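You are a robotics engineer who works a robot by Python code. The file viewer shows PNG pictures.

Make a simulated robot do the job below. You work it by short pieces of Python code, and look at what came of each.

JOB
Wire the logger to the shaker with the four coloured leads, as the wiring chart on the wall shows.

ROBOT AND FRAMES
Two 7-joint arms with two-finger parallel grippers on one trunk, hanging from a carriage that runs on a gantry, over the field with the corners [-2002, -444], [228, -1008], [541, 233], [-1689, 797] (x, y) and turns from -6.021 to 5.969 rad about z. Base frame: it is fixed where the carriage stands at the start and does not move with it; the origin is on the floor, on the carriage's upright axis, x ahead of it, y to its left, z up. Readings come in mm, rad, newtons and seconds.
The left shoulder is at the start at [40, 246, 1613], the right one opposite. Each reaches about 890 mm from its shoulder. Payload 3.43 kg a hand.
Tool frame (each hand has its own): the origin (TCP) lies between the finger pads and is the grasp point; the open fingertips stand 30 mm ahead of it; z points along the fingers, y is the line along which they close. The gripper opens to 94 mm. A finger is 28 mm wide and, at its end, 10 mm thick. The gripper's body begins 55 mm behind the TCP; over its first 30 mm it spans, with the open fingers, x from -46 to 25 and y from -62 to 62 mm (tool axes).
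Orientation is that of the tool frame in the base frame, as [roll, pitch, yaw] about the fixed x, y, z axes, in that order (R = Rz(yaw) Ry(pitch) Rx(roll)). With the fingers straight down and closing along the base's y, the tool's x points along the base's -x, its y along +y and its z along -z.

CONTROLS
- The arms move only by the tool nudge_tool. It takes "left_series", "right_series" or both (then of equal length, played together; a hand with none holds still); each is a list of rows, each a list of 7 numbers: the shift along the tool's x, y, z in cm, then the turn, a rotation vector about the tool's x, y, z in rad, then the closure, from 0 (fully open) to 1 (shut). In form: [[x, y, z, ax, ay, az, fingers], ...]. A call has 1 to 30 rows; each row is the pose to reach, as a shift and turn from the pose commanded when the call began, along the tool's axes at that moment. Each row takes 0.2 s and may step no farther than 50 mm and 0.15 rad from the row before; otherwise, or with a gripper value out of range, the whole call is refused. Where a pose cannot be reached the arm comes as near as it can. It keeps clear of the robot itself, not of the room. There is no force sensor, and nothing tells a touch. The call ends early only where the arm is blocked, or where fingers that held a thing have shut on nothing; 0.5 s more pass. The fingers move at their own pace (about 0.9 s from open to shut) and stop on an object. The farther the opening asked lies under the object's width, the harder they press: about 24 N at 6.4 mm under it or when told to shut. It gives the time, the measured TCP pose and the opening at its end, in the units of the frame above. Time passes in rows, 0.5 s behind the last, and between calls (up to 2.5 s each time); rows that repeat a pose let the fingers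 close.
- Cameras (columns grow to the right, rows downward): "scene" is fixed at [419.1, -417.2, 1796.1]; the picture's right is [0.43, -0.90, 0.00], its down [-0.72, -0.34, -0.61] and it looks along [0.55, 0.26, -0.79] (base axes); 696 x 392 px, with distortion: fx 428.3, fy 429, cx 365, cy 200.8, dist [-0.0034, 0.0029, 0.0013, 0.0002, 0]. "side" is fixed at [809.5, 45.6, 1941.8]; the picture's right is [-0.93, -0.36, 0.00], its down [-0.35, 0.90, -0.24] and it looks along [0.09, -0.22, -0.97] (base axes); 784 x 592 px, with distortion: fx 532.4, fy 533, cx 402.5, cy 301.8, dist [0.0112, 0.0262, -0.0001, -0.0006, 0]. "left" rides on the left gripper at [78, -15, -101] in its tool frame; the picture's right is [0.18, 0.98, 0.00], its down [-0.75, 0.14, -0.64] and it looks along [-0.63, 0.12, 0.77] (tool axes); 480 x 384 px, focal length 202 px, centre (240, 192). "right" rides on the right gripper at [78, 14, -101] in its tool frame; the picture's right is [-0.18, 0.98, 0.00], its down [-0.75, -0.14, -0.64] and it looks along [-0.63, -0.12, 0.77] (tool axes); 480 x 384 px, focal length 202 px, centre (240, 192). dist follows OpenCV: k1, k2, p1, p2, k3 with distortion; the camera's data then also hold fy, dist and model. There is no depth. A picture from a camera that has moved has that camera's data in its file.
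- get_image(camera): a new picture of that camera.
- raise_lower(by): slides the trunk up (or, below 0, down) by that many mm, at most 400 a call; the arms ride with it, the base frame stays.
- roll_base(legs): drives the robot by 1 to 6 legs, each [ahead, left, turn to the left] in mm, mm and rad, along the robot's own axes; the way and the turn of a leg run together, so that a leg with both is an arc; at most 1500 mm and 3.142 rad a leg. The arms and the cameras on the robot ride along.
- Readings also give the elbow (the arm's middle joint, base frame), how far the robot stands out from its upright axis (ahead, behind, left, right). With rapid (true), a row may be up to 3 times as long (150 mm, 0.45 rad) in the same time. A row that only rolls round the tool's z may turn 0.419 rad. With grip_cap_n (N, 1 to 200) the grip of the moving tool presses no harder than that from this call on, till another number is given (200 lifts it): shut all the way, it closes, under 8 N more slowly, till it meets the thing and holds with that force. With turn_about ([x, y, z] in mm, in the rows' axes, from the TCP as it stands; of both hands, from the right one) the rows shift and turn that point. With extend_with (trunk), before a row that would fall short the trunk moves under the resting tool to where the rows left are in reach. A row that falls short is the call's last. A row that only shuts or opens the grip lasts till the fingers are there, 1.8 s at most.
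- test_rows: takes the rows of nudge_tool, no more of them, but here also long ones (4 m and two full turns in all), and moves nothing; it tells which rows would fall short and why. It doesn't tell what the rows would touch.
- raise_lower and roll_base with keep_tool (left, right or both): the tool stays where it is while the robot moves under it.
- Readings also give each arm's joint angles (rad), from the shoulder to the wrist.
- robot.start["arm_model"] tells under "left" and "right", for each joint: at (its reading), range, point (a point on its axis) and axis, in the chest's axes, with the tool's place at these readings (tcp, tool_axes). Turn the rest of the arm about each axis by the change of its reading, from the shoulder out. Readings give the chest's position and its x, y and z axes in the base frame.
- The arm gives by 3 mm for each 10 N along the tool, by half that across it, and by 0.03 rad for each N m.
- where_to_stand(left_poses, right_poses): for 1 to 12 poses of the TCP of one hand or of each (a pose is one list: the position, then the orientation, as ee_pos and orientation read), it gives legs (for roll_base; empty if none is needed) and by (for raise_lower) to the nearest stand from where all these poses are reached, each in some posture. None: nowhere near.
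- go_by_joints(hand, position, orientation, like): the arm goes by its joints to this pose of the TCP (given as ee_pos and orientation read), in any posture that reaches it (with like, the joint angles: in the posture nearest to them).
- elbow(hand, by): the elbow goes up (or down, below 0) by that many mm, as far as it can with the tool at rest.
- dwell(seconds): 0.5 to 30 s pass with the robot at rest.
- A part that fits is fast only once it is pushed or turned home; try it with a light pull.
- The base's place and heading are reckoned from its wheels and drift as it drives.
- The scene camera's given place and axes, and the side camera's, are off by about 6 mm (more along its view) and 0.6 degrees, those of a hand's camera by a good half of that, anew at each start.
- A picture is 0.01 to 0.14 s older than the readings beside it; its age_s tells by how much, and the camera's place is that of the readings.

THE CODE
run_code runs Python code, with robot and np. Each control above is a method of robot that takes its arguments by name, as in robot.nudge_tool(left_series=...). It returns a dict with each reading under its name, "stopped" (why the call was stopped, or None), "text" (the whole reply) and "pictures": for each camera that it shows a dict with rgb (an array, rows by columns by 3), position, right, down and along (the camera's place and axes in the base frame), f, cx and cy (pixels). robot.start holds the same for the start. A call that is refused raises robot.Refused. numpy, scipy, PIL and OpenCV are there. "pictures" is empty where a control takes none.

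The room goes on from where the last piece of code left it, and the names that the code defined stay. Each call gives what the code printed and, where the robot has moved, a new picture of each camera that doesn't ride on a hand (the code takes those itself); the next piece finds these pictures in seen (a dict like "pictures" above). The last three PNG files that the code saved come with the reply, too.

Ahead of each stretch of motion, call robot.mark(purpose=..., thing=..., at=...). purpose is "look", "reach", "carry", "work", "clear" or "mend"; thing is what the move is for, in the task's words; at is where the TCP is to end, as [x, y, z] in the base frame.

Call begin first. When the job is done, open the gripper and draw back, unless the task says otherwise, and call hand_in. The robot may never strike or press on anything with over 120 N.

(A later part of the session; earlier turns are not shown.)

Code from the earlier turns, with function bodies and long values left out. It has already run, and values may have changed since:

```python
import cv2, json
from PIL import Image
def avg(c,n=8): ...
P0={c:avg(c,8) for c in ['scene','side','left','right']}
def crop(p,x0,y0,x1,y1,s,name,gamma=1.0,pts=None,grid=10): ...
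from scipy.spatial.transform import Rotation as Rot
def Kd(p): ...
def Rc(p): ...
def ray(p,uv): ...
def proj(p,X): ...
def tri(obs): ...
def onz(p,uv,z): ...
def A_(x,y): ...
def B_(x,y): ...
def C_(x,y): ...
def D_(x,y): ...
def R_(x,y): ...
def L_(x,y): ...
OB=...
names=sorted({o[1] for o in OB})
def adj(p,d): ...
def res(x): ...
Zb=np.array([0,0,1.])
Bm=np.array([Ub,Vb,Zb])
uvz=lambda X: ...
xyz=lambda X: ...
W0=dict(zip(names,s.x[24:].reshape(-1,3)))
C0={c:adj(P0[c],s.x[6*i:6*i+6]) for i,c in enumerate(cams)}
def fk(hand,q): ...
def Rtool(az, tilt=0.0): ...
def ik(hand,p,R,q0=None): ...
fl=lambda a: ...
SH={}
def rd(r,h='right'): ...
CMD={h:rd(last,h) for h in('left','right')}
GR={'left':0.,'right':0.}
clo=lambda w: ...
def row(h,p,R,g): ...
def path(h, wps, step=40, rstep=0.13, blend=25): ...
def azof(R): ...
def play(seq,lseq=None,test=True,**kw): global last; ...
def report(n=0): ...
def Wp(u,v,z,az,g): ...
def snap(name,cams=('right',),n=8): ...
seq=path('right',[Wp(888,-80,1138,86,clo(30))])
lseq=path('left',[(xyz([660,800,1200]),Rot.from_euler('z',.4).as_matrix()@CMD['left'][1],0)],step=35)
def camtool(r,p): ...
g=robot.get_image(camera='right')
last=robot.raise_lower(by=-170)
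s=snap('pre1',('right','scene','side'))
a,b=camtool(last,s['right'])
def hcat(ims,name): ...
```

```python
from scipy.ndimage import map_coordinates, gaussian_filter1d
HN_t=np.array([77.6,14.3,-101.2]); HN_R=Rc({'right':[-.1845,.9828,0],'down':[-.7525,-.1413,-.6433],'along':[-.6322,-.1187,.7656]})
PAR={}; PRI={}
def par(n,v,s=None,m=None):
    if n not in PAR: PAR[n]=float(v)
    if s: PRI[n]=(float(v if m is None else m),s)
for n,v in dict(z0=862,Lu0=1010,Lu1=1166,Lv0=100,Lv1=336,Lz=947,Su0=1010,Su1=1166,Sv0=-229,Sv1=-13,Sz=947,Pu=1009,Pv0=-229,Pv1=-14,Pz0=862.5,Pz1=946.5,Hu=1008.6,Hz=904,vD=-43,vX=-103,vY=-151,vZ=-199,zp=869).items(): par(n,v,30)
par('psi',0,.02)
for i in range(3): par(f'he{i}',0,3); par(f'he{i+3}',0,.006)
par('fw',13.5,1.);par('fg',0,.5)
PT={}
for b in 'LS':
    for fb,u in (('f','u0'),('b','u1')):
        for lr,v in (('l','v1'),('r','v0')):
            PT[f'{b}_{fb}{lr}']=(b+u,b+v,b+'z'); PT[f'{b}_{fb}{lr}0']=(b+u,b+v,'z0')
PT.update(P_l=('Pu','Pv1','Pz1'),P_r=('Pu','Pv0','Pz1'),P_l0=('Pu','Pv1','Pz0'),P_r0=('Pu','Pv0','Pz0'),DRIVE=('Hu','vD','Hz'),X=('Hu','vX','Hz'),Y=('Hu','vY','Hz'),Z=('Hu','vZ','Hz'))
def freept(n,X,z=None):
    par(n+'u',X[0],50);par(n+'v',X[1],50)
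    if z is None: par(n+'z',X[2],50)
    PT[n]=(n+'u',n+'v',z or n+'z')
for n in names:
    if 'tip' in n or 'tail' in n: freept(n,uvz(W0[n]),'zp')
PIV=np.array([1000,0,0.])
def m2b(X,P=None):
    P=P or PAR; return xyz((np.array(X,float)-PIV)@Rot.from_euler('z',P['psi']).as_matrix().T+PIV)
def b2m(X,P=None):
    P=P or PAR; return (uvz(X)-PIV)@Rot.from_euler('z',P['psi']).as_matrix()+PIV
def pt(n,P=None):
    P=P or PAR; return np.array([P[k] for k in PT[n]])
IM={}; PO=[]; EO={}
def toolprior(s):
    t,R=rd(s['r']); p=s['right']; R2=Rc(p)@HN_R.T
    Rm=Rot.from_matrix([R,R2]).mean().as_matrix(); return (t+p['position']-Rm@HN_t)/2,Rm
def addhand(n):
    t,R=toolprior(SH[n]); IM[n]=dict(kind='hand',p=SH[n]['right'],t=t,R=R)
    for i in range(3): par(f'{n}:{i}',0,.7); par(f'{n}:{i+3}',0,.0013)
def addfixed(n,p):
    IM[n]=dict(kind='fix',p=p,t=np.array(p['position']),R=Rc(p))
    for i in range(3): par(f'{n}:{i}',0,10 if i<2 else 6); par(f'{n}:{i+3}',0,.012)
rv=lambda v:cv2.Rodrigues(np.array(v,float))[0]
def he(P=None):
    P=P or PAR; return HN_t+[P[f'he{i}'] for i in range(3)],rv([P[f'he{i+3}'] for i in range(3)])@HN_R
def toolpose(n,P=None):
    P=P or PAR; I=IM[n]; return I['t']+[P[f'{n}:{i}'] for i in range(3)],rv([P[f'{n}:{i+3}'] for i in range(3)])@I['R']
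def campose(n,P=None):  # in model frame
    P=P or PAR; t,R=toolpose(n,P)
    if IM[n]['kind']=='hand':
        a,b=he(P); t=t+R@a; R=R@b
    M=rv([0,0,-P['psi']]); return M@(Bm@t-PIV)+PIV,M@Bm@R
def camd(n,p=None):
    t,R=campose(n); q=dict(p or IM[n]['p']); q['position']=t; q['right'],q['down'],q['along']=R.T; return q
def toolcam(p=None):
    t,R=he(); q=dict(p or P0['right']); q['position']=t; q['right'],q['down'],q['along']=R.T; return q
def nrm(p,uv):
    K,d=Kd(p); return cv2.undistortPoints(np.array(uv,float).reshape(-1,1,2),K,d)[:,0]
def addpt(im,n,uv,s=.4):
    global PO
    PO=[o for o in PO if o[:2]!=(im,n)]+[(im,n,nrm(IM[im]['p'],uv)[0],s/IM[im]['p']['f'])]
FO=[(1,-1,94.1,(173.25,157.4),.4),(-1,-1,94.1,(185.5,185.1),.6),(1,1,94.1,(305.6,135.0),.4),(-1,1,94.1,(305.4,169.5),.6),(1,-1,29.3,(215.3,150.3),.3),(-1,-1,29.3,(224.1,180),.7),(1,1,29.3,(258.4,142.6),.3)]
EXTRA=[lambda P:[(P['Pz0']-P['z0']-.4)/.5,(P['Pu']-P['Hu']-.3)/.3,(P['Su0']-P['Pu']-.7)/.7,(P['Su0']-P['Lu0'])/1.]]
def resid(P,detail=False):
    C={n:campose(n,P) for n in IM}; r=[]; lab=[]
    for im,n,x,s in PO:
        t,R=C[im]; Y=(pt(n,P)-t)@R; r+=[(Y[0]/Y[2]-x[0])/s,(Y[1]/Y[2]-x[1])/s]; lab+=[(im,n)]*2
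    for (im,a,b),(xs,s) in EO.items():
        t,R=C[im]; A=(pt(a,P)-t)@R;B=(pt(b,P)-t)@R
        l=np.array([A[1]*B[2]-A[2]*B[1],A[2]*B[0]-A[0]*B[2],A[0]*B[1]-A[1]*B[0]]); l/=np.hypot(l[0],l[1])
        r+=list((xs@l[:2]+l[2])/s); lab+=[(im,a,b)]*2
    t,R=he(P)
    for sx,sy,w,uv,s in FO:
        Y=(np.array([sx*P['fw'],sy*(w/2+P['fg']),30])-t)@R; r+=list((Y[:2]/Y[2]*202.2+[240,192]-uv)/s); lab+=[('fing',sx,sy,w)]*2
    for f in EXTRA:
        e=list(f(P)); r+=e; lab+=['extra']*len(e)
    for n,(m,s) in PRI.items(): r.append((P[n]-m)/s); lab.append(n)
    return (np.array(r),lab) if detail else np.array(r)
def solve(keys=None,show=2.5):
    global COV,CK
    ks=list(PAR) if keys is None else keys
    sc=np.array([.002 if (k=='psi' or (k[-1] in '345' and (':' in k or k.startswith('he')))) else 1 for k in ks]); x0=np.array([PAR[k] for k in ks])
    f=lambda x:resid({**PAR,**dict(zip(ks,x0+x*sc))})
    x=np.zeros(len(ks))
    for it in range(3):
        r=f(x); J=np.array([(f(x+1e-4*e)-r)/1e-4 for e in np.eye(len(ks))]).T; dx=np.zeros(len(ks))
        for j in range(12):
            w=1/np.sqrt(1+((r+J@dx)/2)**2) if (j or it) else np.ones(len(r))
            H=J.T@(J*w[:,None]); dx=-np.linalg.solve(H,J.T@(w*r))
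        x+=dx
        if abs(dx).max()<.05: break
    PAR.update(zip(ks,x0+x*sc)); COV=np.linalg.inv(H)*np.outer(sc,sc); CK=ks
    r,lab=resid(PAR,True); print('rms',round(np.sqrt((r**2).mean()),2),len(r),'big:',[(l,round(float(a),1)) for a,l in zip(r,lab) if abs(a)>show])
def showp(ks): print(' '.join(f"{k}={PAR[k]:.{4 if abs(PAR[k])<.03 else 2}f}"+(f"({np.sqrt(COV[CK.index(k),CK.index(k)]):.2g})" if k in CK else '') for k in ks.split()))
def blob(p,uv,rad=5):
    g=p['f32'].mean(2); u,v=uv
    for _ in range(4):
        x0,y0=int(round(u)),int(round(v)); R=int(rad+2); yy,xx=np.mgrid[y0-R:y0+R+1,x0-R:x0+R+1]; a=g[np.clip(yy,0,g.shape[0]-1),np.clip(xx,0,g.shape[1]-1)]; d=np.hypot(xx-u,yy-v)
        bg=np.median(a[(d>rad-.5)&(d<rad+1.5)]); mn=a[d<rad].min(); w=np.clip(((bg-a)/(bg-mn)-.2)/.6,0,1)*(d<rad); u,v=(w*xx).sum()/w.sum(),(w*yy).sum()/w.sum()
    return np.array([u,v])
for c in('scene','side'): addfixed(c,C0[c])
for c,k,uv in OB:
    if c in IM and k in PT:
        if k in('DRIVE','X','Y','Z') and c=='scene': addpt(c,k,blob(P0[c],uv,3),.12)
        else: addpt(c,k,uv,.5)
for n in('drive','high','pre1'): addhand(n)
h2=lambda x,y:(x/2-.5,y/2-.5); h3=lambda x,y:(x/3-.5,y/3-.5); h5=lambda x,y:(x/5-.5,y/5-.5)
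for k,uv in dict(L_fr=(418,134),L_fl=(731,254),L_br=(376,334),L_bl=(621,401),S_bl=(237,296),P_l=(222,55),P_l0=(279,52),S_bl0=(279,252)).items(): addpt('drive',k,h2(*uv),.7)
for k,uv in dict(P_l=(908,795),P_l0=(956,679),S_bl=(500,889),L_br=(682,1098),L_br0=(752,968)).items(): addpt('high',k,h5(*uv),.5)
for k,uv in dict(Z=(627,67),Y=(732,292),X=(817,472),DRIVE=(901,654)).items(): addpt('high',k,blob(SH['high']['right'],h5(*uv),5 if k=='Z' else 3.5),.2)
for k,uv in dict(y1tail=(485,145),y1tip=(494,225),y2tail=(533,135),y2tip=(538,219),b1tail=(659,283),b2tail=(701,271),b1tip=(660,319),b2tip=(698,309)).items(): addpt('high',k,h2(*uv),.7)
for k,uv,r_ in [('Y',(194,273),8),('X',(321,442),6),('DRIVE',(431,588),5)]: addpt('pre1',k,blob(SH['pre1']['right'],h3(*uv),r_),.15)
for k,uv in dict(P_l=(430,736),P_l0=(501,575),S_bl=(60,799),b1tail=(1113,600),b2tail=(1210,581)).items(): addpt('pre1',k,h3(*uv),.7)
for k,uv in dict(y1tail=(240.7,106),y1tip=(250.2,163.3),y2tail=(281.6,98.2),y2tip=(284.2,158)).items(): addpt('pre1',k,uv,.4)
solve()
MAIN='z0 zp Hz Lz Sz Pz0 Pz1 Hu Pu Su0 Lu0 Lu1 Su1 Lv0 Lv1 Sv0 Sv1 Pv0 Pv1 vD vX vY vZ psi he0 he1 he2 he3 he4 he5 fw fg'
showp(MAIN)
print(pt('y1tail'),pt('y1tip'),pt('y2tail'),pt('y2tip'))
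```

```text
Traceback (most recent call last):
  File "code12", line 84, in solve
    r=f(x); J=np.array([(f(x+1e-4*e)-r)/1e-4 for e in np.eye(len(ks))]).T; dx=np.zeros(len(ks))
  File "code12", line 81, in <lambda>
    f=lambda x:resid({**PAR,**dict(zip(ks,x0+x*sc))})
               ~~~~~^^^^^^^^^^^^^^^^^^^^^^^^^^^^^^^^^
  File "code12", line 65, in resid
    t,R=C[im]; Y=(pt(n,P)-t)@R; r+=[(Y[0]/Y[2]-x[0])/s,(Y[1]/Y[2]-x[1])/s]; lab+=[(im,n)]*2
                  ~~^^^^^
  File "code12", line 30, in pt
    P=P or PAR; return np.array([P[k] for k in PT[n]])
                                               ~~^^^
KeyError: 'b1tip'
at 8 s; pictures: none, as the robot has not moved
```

```python
freept('b1tip',[746,104,868],'zp')
solve()
MAIN='z0 zp Hz Lz Sz Pz0 Pz1 Hu Pu Su0 Lu0 Lu1 Su1 Lv0 Lv1 Sv0 Sv1 Pv0 Pv1 vD vX vY vZ psi he0 he1 he2 he3 he4 he5 fw fg'
showp(MAIN)
def edgepts(p,uvs,ns,half=2.5):
    f=p['f32']; ts=np.arange(-half-1.5,half+1.51,.1); out=[]
    for c,n in zip(uvs,ns):
        xy=c+ts[:,None]*n
        pr=np.array([map_coordinates(f[...,k],[xy[:,1],xy[:,0]],order=1,mode='nearest') for k in range(3)])
        g=np.linalg.norm(gaussian_filter1d(pr,5,axis=1,order=1),axis=0)*10
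        i=15+np.argmax(g[15:-15]); w=np.clip(g[i-12:i+13]-.5*g[i],0,None)
        out.append(np.r_[c+n*(w@ts[i-12:i+13])/w.sum(),g[i] if 15<i<len(g)-16 else 0])
    return np.array(out)
def addedge(im,a,b,t0=.06,t1=.94,s=.15,vis=None,quiet=False):
    q=camd(im); A,B=pt(a),pt(b); X=A+np.linspace(t0,t1,1500)[:,None]*(B-A); X=X[(X-q['position'])@q['along']>20]
    if not len(X): return
    uv=proj(q,X); H,W=q['rgb'].shape[:2]; n=np.gradient(uv,axis=0)[:,::-1]*[1,-1]; n/=np.linalg.norm(n,axis=1)[:,None]
    ok=(uv[:,0]>5)&(uv[:,0]<W-6)&(uv[:,1]>5)&(uv[:,1]<H-6)
    if IM[im]['kind']=='hand':
        m=gmask(SH[im]['r']['right_gripper_width']); ok&=~m[np.clip(uv[:,1],0,H-1).astype(int),np.clip(uv[:,0],0,W-1).astype(int)]
    uv,n=uv[ok],n[ok]
    if len(uv)<5: return
    _,ii=np.unique((np.linalg.norm(uv-uv[0],axis=1)/1.3).astype(int),return_index=True)
    e=edgepts(q,uv[ii],n[ii]); e=e[e[:,2]>max(4,.4*np.median(e[:,2]))]
    if len(e)<8: return
    x=nrm(q,e[:,:2]); k=np.ones(len(x),bool)
    for _ in range(5):
        c=x[k].mean(0); d,nn=np.linalg.svd(x[k]-c)[2]; r=(x-c)@nn*q['f']; k=abs(r)<max(.2,3*np.median(abs(r)))
    t=(x[k]-c)@d; sd=r[k].std()
    if sd<.4: EO[(im,a,b)]=(np.array([c-d*t.std()*1.2,c+d*t.std()*1.2]),np.hypot(s,1/len(t)**.5*.5)/q['f'])
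    if not quiet: print(im,a,b,k.sum(),round(sd,2),end=' | ')
def gmask(w):
    m=np.zeros((384,480),np.uint8); tc=toolcam()
    cv2.fillPoly(m,[np.array([[105,248],[372,217],[408,274],[475,384],[30,384],[76,300]])],1)
    for sy in(-1,1):
        for (xs,ys,zs) in [((-14,14),(0,11),(30,0)),((-16,16),(0,15),(12,-15)),((-16,16),(0,19),(-15,-45)),((-18,18),(0,19),(-36,-55))]:
            c=proj(tc,[[x,sy*(w/2+y),z] for x in xs for y in ys for z in zs]); cv2.fillConvexPoly(m,cv2.convexHull(c.astype(np.int32)),1)
    if w<20: cv2.fillConvexPoly(m,cv2.convexHull(proj(tc,[[x,y,z] for x in(-50,25) for y in(-8,8) for z in(15,30)]).astype(np.int32)),1)
    return cv2.dilate(m,np.ones((9,9),np.uint8))>0
for im in('side','scene'):
    for a,b in [('L_fl','L_bl'),('L_bl','L_br'),('L_br','L_fr'),('L_fl0','L_fr0'),('P_l','P_r'),('P_l0','P_r0'),('P_l','P_l0'),('P_r','P_r0')]: addedge(im,a,b,s=.2)
addedge('scene','L_fl','L_fl0');addedge('scene','S_fl','S_bl');addedge('side','S_fr','S_br')
for a,b in [('L_bl','L_br'),('L_br','L_fr'),('L_fl','L_bl'),('P_l','P_r'),('P_l0','P_r0'),('P_l','P_l0')]: addedge('drive',a,b)
for im in('high','pre1'):
    for a,b in [('P_l','P_r'),('P_l0','P_r0'),('P_l','P_l0'),('S_fl','S_bl')]: addedge(im,a,b)
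addedge('high','L_br','L_br0');addedge('high','L_br','L_bl')
print(); solve(); showp(MAIN)
print(pt('y1tail'),pt('y1tip'),pt('y2tail'),pt('y2tip'))
for n in('drive','high','pre1'): showp(' '.join(f'{n}:{i}' for i in range(6)))
```

```text
rms 0.58 304 big: [(('side', 'S_bl'), -3.0)]
z0=862.58(1.6) zp=867.49(1.3) Hz=904.00(1.3) Lz=948.55(1.5) Sz=947.62(1.4) Pz0=863.00(1.6) Pz1=947.52(1.3) Hu=1007.18(0.67) Pu=1007.59(0.67) Su0=1008.35(0.72) Lu0=1008.70(0.73) Lu1=1163.90(1.1) Su1=1164.69(1.1) Lv0=99.47(0.92) Lv1=335.76(1.5) Sv0=-228.15(0.95) Sv1=-13.07(0.82) Pv0=-229.00(30) Pv1=-13.91(0.83) vD=-42.71(0.75) vX=-102.48(0.69) vY=-150.34(0.7) vZ=-198.47(0.76) psi=0.0023(0.0029) he0=2.02(0.61) he1=0.57(0.44) he2=0.66(0.78) he3=0.0015(0.0025) he4=0.0003(0.0025) he5=-0.0020(0.0025) fw=13.64(0.21) fg=0.87(0.2)
side L_fl L_bl 53 0.05 | side L_bl L_br 84 0.15 | side L_br L_fr 53 0.08 | side L_fl0 L_fr0 80 1.0 | side P_l P_r 68 0.08 | side P_l0 P_r0 55 0.09 | side P_l P_l0 9 0.13 | side P_r P_r0 12 0.39 | scene L_fl L_bl 33 0.07 | scene L_bl L_br 53 0.07 | scene L_br L_fr 34 0.5 | scene L_fl0 L_fr0 48 1.24 | scene P_l P_r 61 0.13 | scene P_l0 P_r0 43 0.15 | scene P_l P_l0 13 0.11 | scene P_r P_r0 13 0.07 | scene L_fl L_fl0 13 0.09 | scene S_fl S_bl 33 0.11 | side S_fr S_br 50 0.09 | drive L_bl L_br 81 0.1 | drive L_br L_fr 62 0.17 | drive L_fl L_bl 14 0.11 | drive P_l P_r 35 0.1 | drive P_l0 P_r0 27 0.08 | drive P_l P_l0 20 0.12 | high P_l P_r 119 0.1 | high P_l0 P_r0 92 0.12 | high P_l P_l0 17 0.11 | high S_fl S_bl 51 0.25 | pre1 P_l P_r 145 0.07 | pre1 P_l0 P_r0 161 0.12 | pre1 P_l P_l0 34 0.11 | pre1 S_fl S_bl 41 0.1 | high L_br L_br0 19 0.09 | high L_br L_bl 11 0.05 | 
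rms 0.66 368 big: [(('side', 'S_bl'), -2.9)]
z0=862.21(1.4) zp=867.75(1.3) Hz=904.96(1.2) Lz=949.42(1.2) Sz=948.59(1.2) Pz0=862.30(1.3) Pz1=948.36(1.1) Hu=1007.37(0.61) Pu=1008.01(0.58) Su0=1008.68(0.67) Lu0=1008.98(0.67) Lu1=1164.76(0.9) Su1=1164.91(0.97) Lv0=98.89(0.74) Lv1=335.91(1.3) Sv0=-229.06(0.86) Sv1=-12.88(0.68) Pv0=-228.07(0.83) Pv1=-13.16(0.66) vD=-43.10(0.65) vX=-102.82(0.62) vY=-150.61(0.65) vZ=-198.64(0.71) psi=0.0004(0.0026) he0=2.43(0.54) he1=0.93(0.34) he2=0.62(0.77) he3=0.0033(0.0018) he4=-0.0018(0.0016) he5=-0.0009(0.0024) fw=13.69(0.21) fg=0.92(0.19)
[885.73 -95.45 867.75] [891.07 -31.86 867.75] [847.03 -92.73 867.75] [852.23 -28.74 867.75]
drive:0=0.12(0.59) drive:1=0.39(0.63) drive:2=0.23(0.55) drive:3=0.0004(0.0012) drive:4=-0.0015(0.0012) drive:5=-0.0007(0.001)
high:0=0.16(0.5) high:1=0.06(0.52) high:2=-0.62(0.52) high:3=-0.0005(0.0012) high:4=-0.0003(0.0011) high:5=0.0005(0.00098)
pre1:0=-0.24(0.5) pre1:1=-0.46(0.52) pre1:2=0.43(0.55) pre1:3=-0.0007(0.0012) pre1:4=0.0008(0.0012) pre1:5=-0.0000(0.0011)
at 8 s; pictures: none, as the robot has not moved
```

```python
EXTRA[0]=lambda P:[(P['Pz0']-P['z0']-1)/.3,(P['Pu']-P['Hu']-.3)/.3,(P['Su0']-P['Pu']-.7)/.7,(P['Su0']-P['Lu0'])/.5,(P['zp']-P['z0']-7)/.4]
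solve(); showp(MAIN)
q=camd('pre1')
for k,uv,dz in [('tail',(240.6,105.3),2),('rear',(242.7,115.7),7),('col0',(245.3,135),7),('col1',(246,143.2),7),('tip',(250.2,163.8),1),('L',(237.2,126),0),('R',(250.6,124),0),('pinL',(246.4,154),0),('pinR',(250.9,154),0)]:
    print(k,onz(q,uv,PAR['zp']+dz))
def actual(n):
    t,R=toolpose(n); return b2m(t),rv([0,0,-PAR['psi']])@Bm@R
def off(n):
    t,R=toolpose(n); pc,Rq=SH[n]['cmd']; return uvz(t-pc),uvz(Rot.from_matrix(R@Rq.T).as_rotvec())*1000
for n in('drive','high','pre1'): print(n,actual(n)[0],*off(n))
def onu(q,uv,u):
    o,v=ray(q,uv); return o+v*(u-o[0])/v[0]
def rect(n,v0,v1,z0,z1,s=10,u=None,gamma=1):
    q=camd(n); vv,zz=np.meshgrid(np.arange(v1,v0,-1/s),np.arange(z1,z0,-1/s)); uv=proj(q,np.c_[np.full(vv.size,u or PAR['Hu']),vv.ravel(),zz.ravel()]).reshape(*vv.shape,2).astype(np.float32)
    a=cv2.remap(q['f32'],uv[...,0],uv[...,1],cv2.INTER_CUBIC); return Image.fromarray((255*(np.clip(a,0,255)/255)**gamma).astype(np.uint8))
rect('pre1',-165,-25,880,935).save('a.png')
```

```text
rms 0.66 369 big: [(('side', 'S_bl'), -2.9)]
z0=861.15(1.2) zp=868.01(1.2) Hz=904.80(1.2) Lz=949.18(1.2) Sz=948.34(1.2) Pz0=862.04(1.2) Pz1=948.25(1.1) Hu=1007.33(0.61) Pu=1007.99(0.58) Su0=1008.81(0.65) Lu0=1008.97(0.65) Lu1=1164.78(0.9) Su1=1164.99(0.97) Lv0=98.98(0.73) Lv1=336.14(1.3) Sv0=-229.11(0.86) Sv1=-12.80(0.67) Pv0=-228.08(0.83) Pv1=-13.08(0.65) vD=-43.05(0.65) vX=-102.78(0.62) vY=-150.60(0.65) vZ=-198.65(0.71) psi=0.0005(0.0026) he0=2.41(0.54) he1=0.82(0.32) he2=0.62(0.77) he3=0.0026(0.0016) he4=-0.0017(0.0016) he5=-0.0011(0.0024) fw=13.68(0.21) fg=0.92(0.19)
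tail [885.36 -97.26 870.01]
rear [885.4  -89.06 875.01]
col0 [887.56 -69.64 875.01]
col1 [888.97 -60.71 875.01]
tip [890.89 -31.46 869.01]
L [893.9  -77.97 868.01]
R [880.27 -76.6  868.01]
pinL [892.29 -44.4  868.01]
pinR [887.42 -43.15 868.01]
drive [1032.96  148.99 1138.75] [0.81 0.82 0.35] [ 1.21 -1.36 -0.8 ]
high [ 890.49  -76.41 1136.93] [ 2.53  3.54 -1.07] [-0.2  -3.85  1.72]
pre1 [890.62 -76.89 967.65] [ 2.66  3.06 -0.35] [-1.19 -3.14  0.6 ]
at 8 s; pictures: a.png
```

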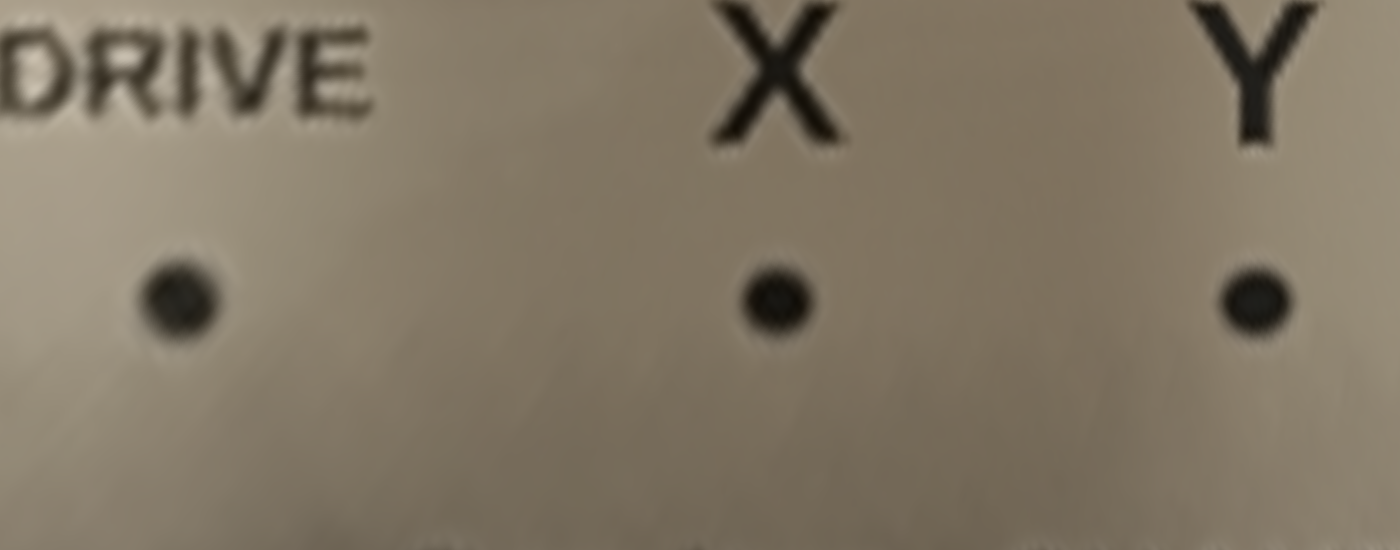

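```python
OFFp=np.array([2.6,3.2,-.6]); OFFr=np.array([-.7,-3.,1.1])/1000
def Wm(u,v,z,az,g,tilt=0.):
    # wanted real pose in model frame -> pose to command
    R=Rtool(np.radians(az)+PAR['psi'],np.radians(tilt)); return (m2b([u,v,z])-xyz(OFFp),rv(-xyz(OFFr))@R,g)
w=Wm(887,-80.5,893.3,85.2,clo(30))
robot.mark(purpose='reach',thing='grey lead, first plug',at=fl(m2b([887,-80.5,893.3])))
play(path('right',[w],step=25))
s=snap('g1',('right','scene','side')); addhand('g1')
print(actual('g1')[0],*off('g1'))
crop(s['right'],0,0,480,330,3,'a.png',grid=20,pts=proj(camd('g1'),[pt(k) for k in('X','Y','DRIVE','P_l0','P_l','y1tip','y1tail','y2tail')]))
hcat([crop(s['scene'],360,250,450,330,7,None,gamma=.7),crop(s['side'],410,230,500,310,7,None,gamma=.7)],'b.png')
```

```text
t=9.8 n=5 stop=None cmd [884.44 -83.76 893.9 ] meas-cmd [ 2.18  1.95 -1.1 ] rot mrad [-0.57 -1.41 -2.1 ] w 29.3 q [0.021, 0.0, 1.058, 1.588, -0.593, -1.606, -1.435] chest z 1443.2
[887.5  -81.4  893.02] [ 3.11  2.3  -0.88] [-1.26 -1.68 -1.24]
at 10 s; pictures: scene, side, a.png, b.png
```

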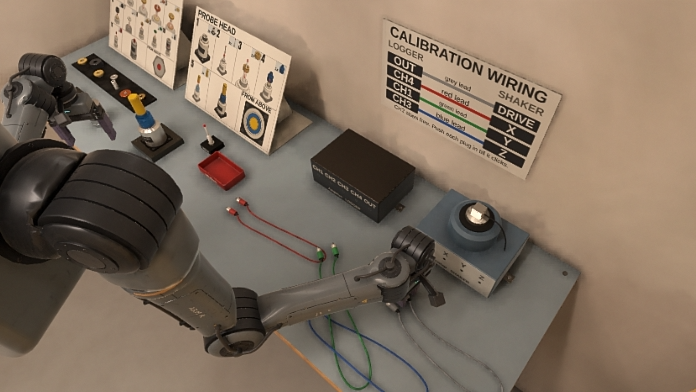

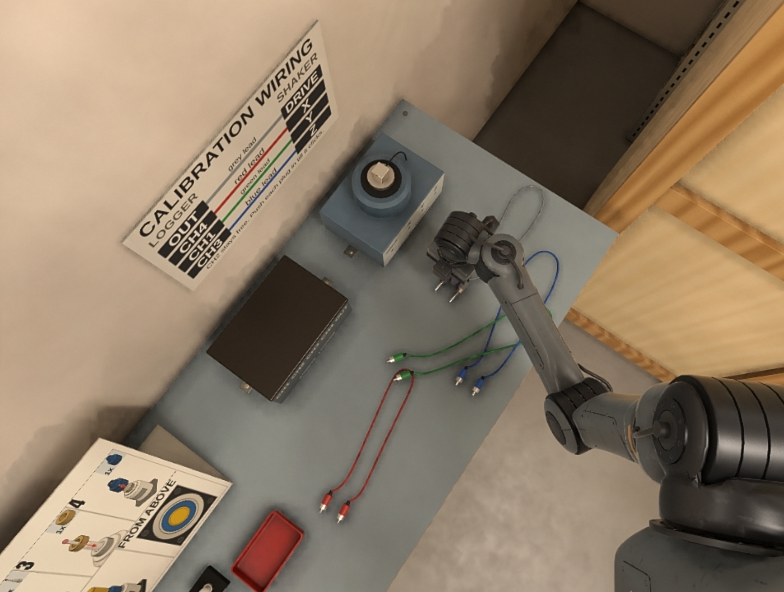

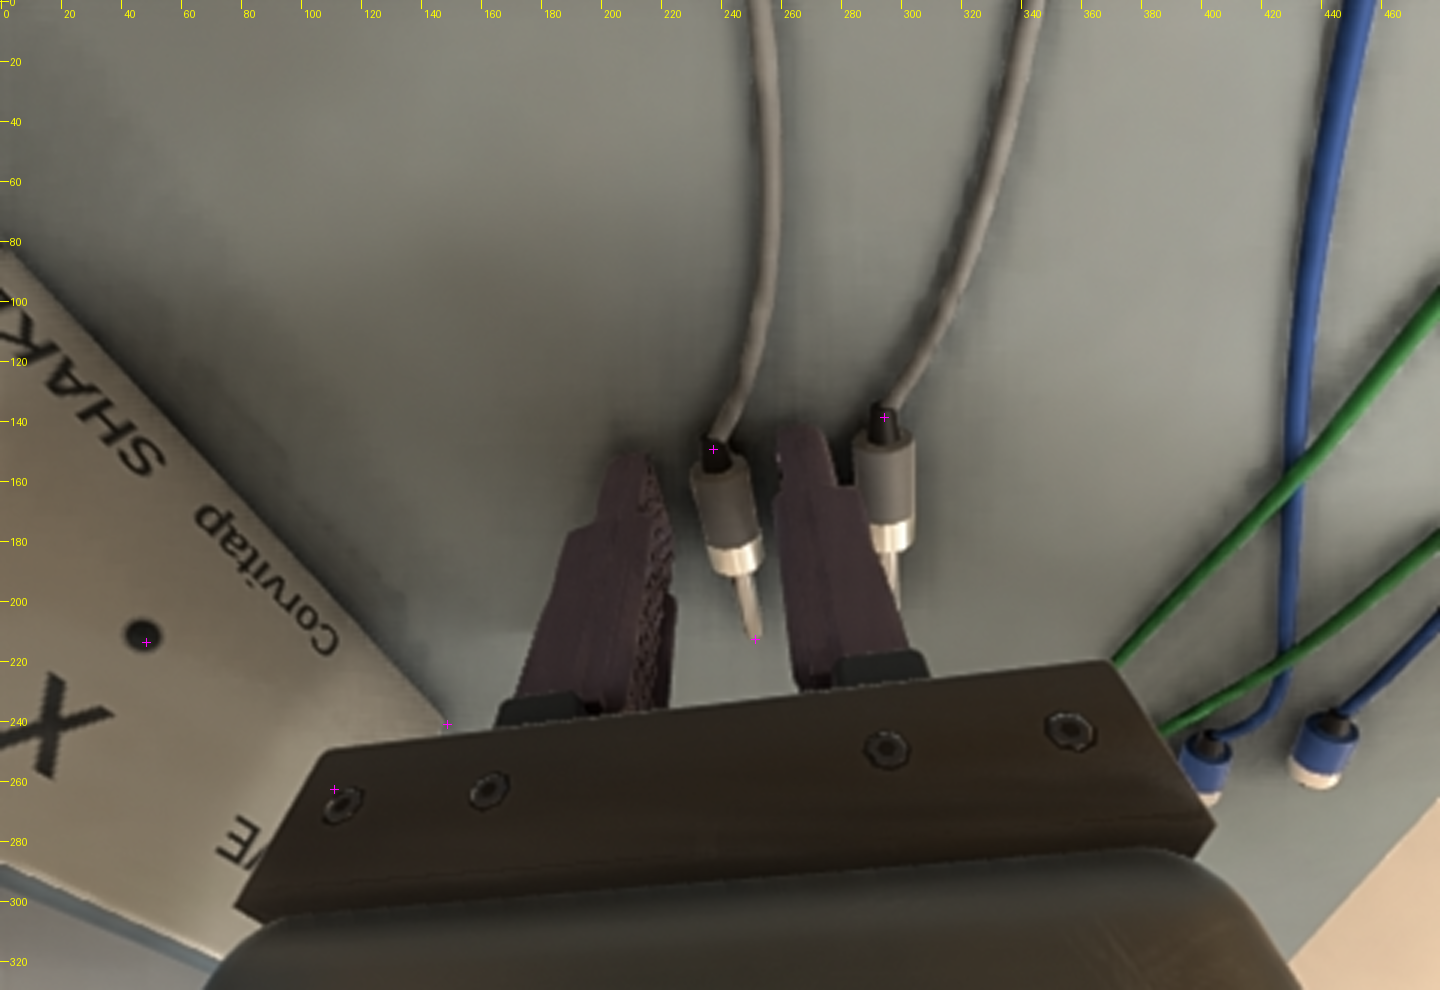

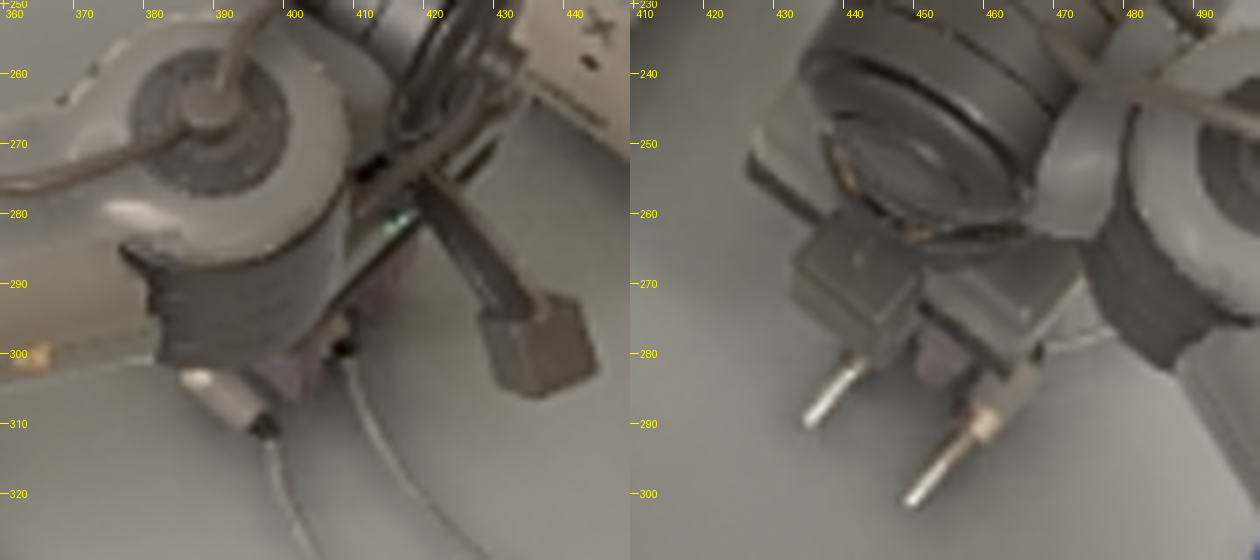

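```python
p=SH['g1']['right']
addpt('g1','X',blob(p,h3(142,635),10),.15)
addpt('g1','y1tail',h3(714,445),.7);addpt('g1','y1tip',h3(753,635),.5);addpt('g1','y2tail',h3(883,412),.7)
addpt('g1','b1tail',h3(1211,741),1);addpt('g1','b2tail',h3(1337,721),1)
solve([f'g1:{i}' for i in range(6)])
addedge('g1','P_l0','P_r0');addedge('g1','P_l','P_r')
solve(); showp(MAIN)
for n in('drive','high','pre1','g1'): print(n,actual(n)[0],*off(n)); showp(' '.join(f'{n}:{i}' for i in range(6)))
t,R=actual('g1'); print('tip in tool',R.T@(pt('y1tip')-t),'tail',R.T@(pt('y1tail')-t))
crop(p,185,125,310,235,10,'a.png',gamma=.6,pts=proj(camd('g1'),[pt(k) for k in('y1tip','y1tail','y2tail')]))
```

```text
rms 0.66 387 big: [(('side', 'S_bl'), -2.9)]
g1 P_l0 P_r0 151 0.15 | g1 P_l P_r 48 0.13 | rms 0.66 391 big: [(('side', 'S_bl'), -2.9)]
z0=860.39(1.1) zp=867.28(1.1) Hz=904.31(0.99) Lz=948.53(1.1) Sz=947.79(1) Pz0=861.27(1.1) Pz1=947.59(0.93) Hu=1007.51(0.54) Pu=1008.31(0.52) Su0=1009.11(0.61) Lu0=1009.27(0.6) Lu1=1165.35(0.82) Su1=1165.53(0.89) Lv0=98.97(0.69) Lv1=336.51(1.1) Sv0=-229.64(0.78) Sv1=-12.99(0.64) Pv0=-228.60(0.75) Pv1=-13.26(0.62) vD=-43.36(0.61) vX=-103.18(0.57) vY=-151.02(0.59) vZ=-199.13(0.64) psi=0.0007(0.0025) he0=2.33(0.53) he1=0.85(0.3) he2=0.67(0.76) he3=0.0030(0.0014) he4=-0.0014(0.0014) he5=-0.0013(0.0024) fw=13.68(0.21) fg=0.90(0.19)
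drive [1033.11  149.06 1138.68] [0.93 0.9  0.28] [ 1.37 -1.54 -0.84]
drive:0=0.26(0.57) drive:1=0.45(0.62) drive:2=0.06(0.52) drive:3=0.0004(0.0012) drive:4=-0.0017(0.0012) drive:5=-0.0006(0.001)
high [ 890.47  -76.73 1136.88] [ 2.52  3.19 -1.12] [-0.43 -3.78  1.49]
high:0=0.12(0.46) high:1=-0.29(0.48) high:2=-0.61(0.5) high:3=-0.0007(0.0012) high:4=-0.0002(0.0011) high:5=0.0003(0.00095)
pre1 [890.64 -77.33 967.32] [ 2.7   2.6  -0.68] [-1.14 -3.11  0.29]
pre1:0=-0.39(0.42) pre1:1=-0.91(0.43) pre1:2=0.15(0.42) pre1:3=-0.0005(0.0011) pre1:4=0.0010(0.0011) pre1:5=-0.0004(0.00099)
g1 [887.34 -80.68 893.43] [ 2.96  2.99 -0.47] [-1.26 -1.87 -0.61]
g1:0=0.0291(0.45) g1:1=0.70(0.45) g1:2=0.42(0.49) g1:3=-0.0000(0.0011) g1:4=-0.0002(0.0012) g1:5=0.0006(0.0011)
tip in tool [-48.68   0.42  26.12] tail [14.95  0.53 26.17]
at 10 s; pictures: a.png
```

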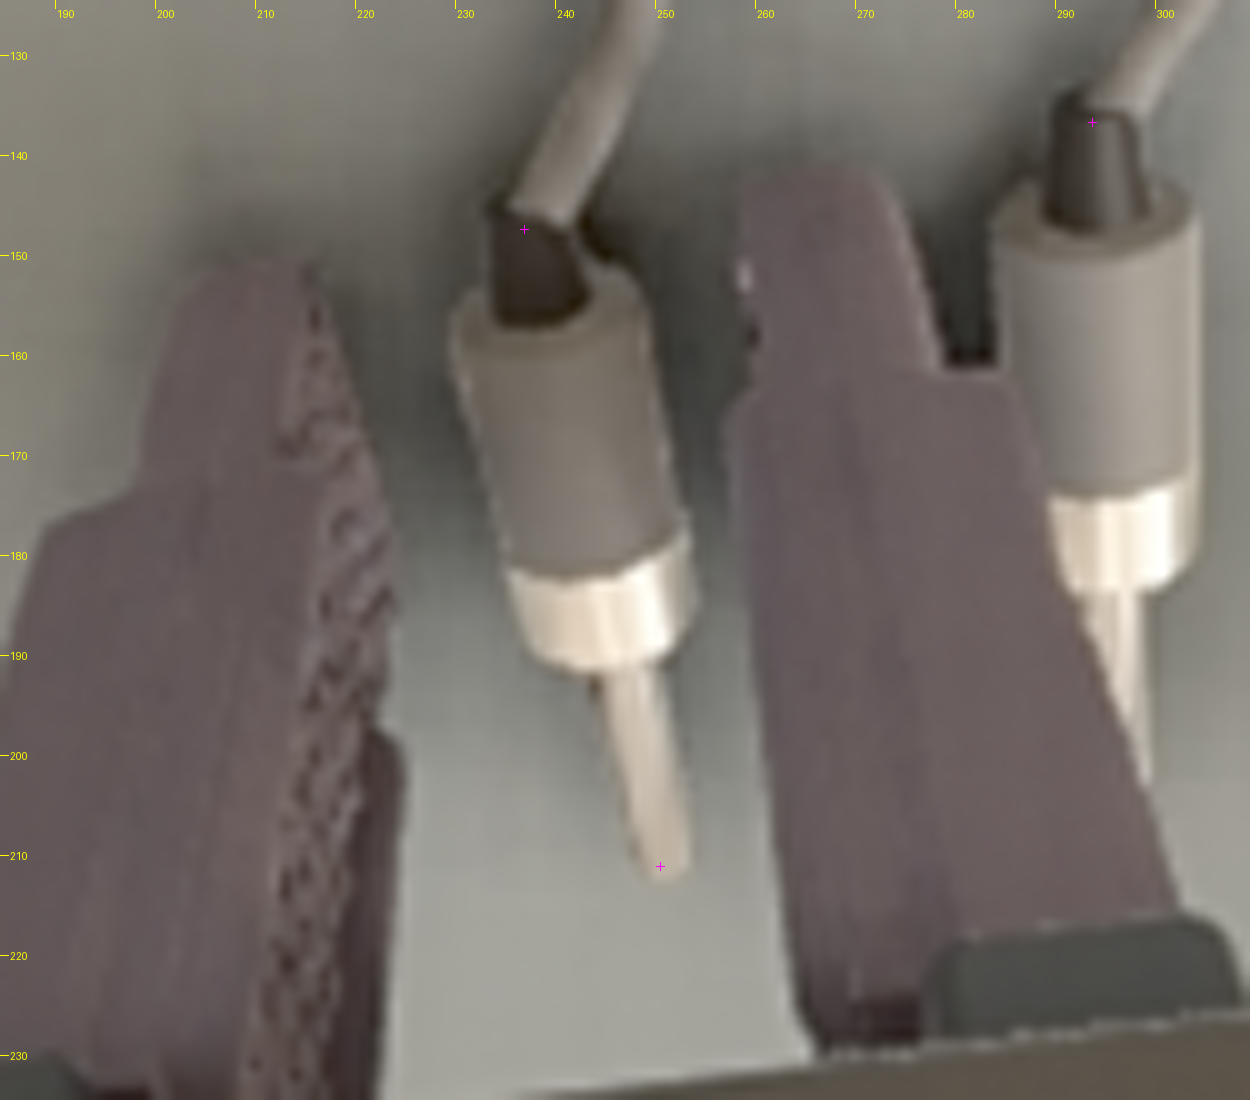

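```python
def rel(d,g=None,dr=(0,0,0)):
    p,R=CMD['right']; return (p+xyz(d),rv(xyz(dr))@R,GR['right'] if g is None else g)
play([rel([-.4,0,-1.5]),rel([-.4,0,-1.5],1.)])
s=snap('c1'); addhand('c1'); p=s['right']
addpt('c1','X',blob(p,proj(camd('c1'),pt('X'))[0],10),.15)
addedge('c1','P_l0','P_r0');addedge('c1','P_l','P_r')
solve([f'c1:{i}' for i in range(6)]); print(actual('c1')[0],*off('c1'))
crop(p,185,125,310,235,10,'a.png',gamma=.6,pts=proj(camd('c1'),[pt(k) for k in('y1tip','y1tail','y2tail')]))
```

```text
t=10.7 n=2 stop=None cmd [884.04 -83.76 892.4 ] meas-cmd [ 1.39  1.76 -0.3 ] rot mrad [-0.75 -3.59 -0.1 ] w 13.2 q [0.017, 0.0, 1.059, 1.587, -0.593, -1.599, -1.435] chest z 1443.2
c1 P_l0 P_r0 150 0.19 | c1 P_l P_r 46 0.12 | rms 0.65 403 big: [(('side', 'S_bl'), -2.9)]
[886.   -81.33 891.82] [ 2.02  2.34 -0.58] [-1.35 -2.75 -0.31]
at 11 s; pictures: scene, side, a.png
```

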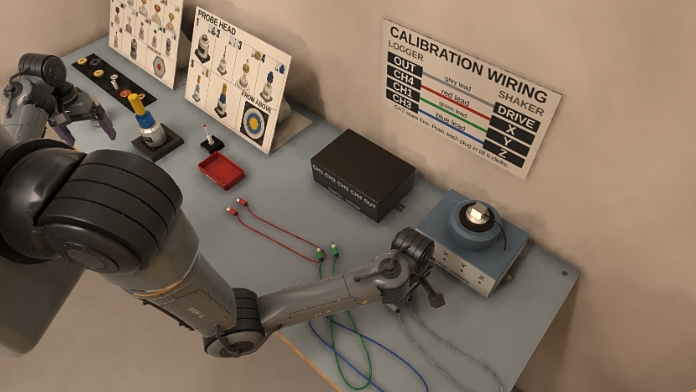

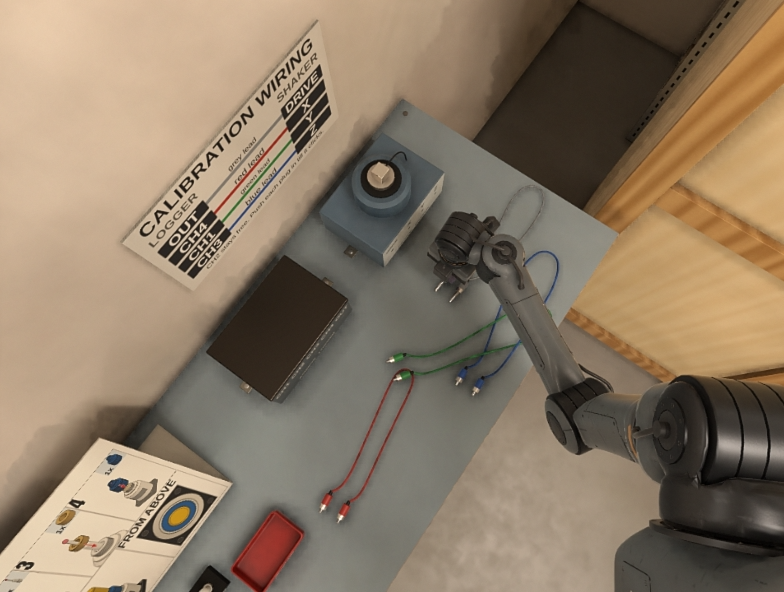

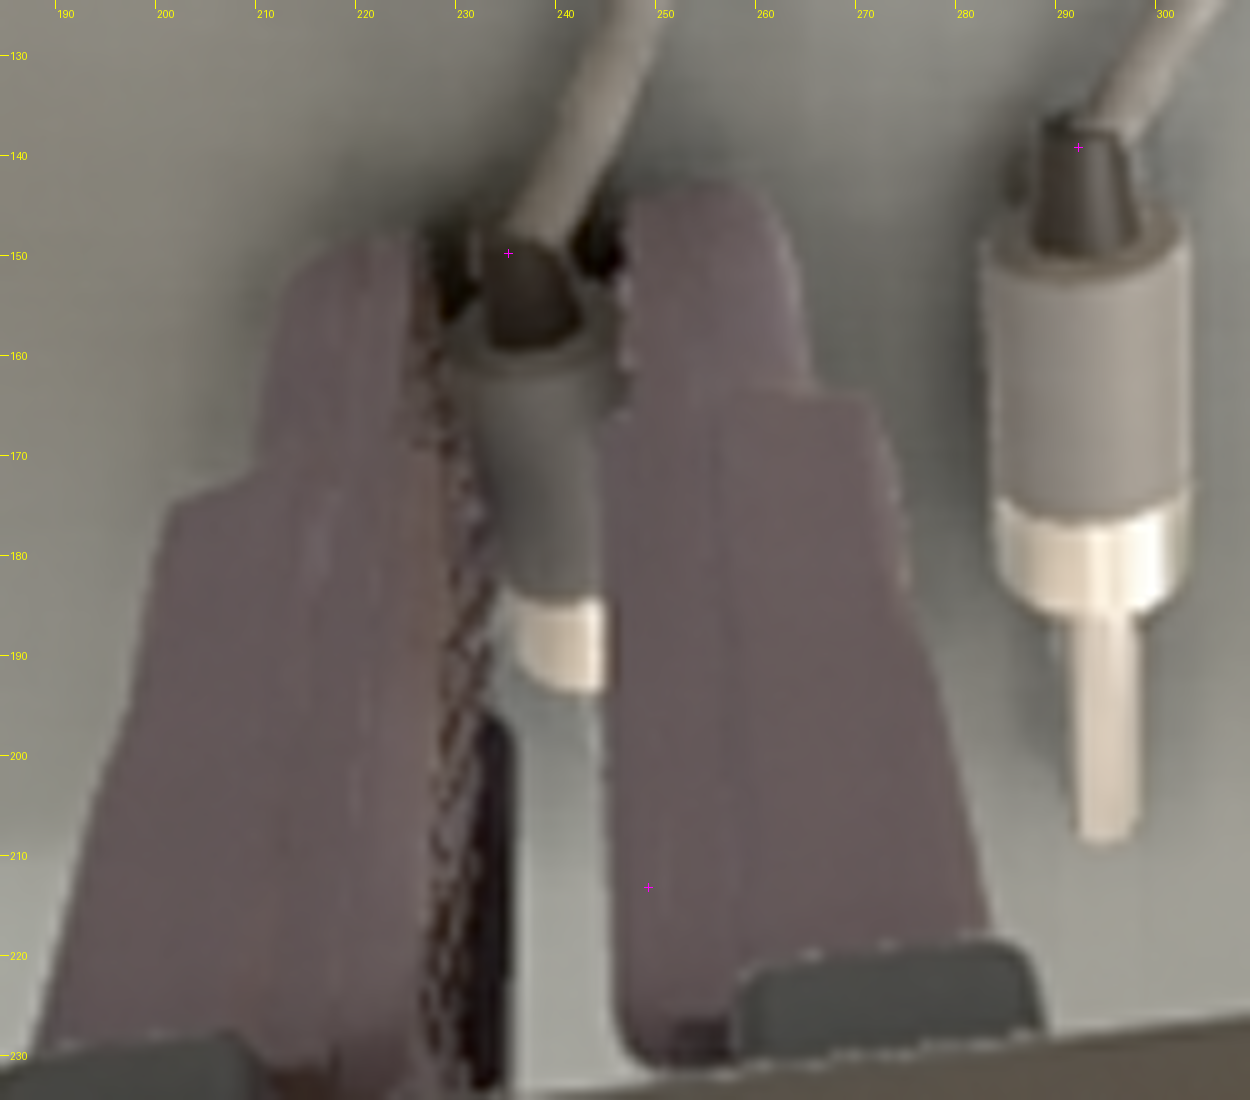

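```python
t,R=actual('c1'); HOLD=R.T@(pt('y1tip')-t); HOLD[1]=0; HOLD[0]-=.5; print('tip in tool',HOLD, 'pitch',R[2,0])
robot.mark(purpose='carry',thing='grey lead plug to shaker DRIVE',at=fl(m2b([988,PAR['vD'],928.8])))
OFFp=np.array([2.3,2.5,-.5]); OFFr=np.array([-1.2,-2.3,-.3])/1000
play(path('right',[rel([0,0,38]),Wm(945,PAR['vD'],928.8,0,1.)],step=35,rstep=.14,blend=18))
s=snap('p1',('right','scene','side')); addhand('p1')
print(actual('p1')[0],*off('p1'))
crop(s['right'],0,0,480,330,3,'a.png',grid=20,pts=proj(camd('p1'),[pt(k) for k in('X','Y','Z','DRIVE','P_l0','P_l','L_fr0','L_fr')]),gamma=.8)
hcat([crop(s['scene'],370,210,460,290,7,None,gamma=.7),crop(s['side'],370,210,460,290,7,None,gamma=.7)],'b.png')
hcat([crop(SH[n]['right'],210,135,270,235,10,None,gamma=.6) for n in('c1','p1')],'c.png')
```

```text
tip in tool [-49.94   0.    24.51] pitch 0.0006617626983225427
t=13.9 n=14 stop=None cmd [942.73 -45.9  929.3 ] meas-cmd [ 3.04  1.85 -1.6 ] rot mrad [-1.8  -2.3  -5.89] w 13.2 q [0.07, 0.079, 0.77, 1.574, 0.08, -1.681, -0.33] chest z 1443.2
[946.24 -43.43 926.94] [ 3.54  2.43 -2.36] [-0.73 -0.94 -5.49]
at 14 s; pictures: scene, side, a.png, b.png, c.png
```

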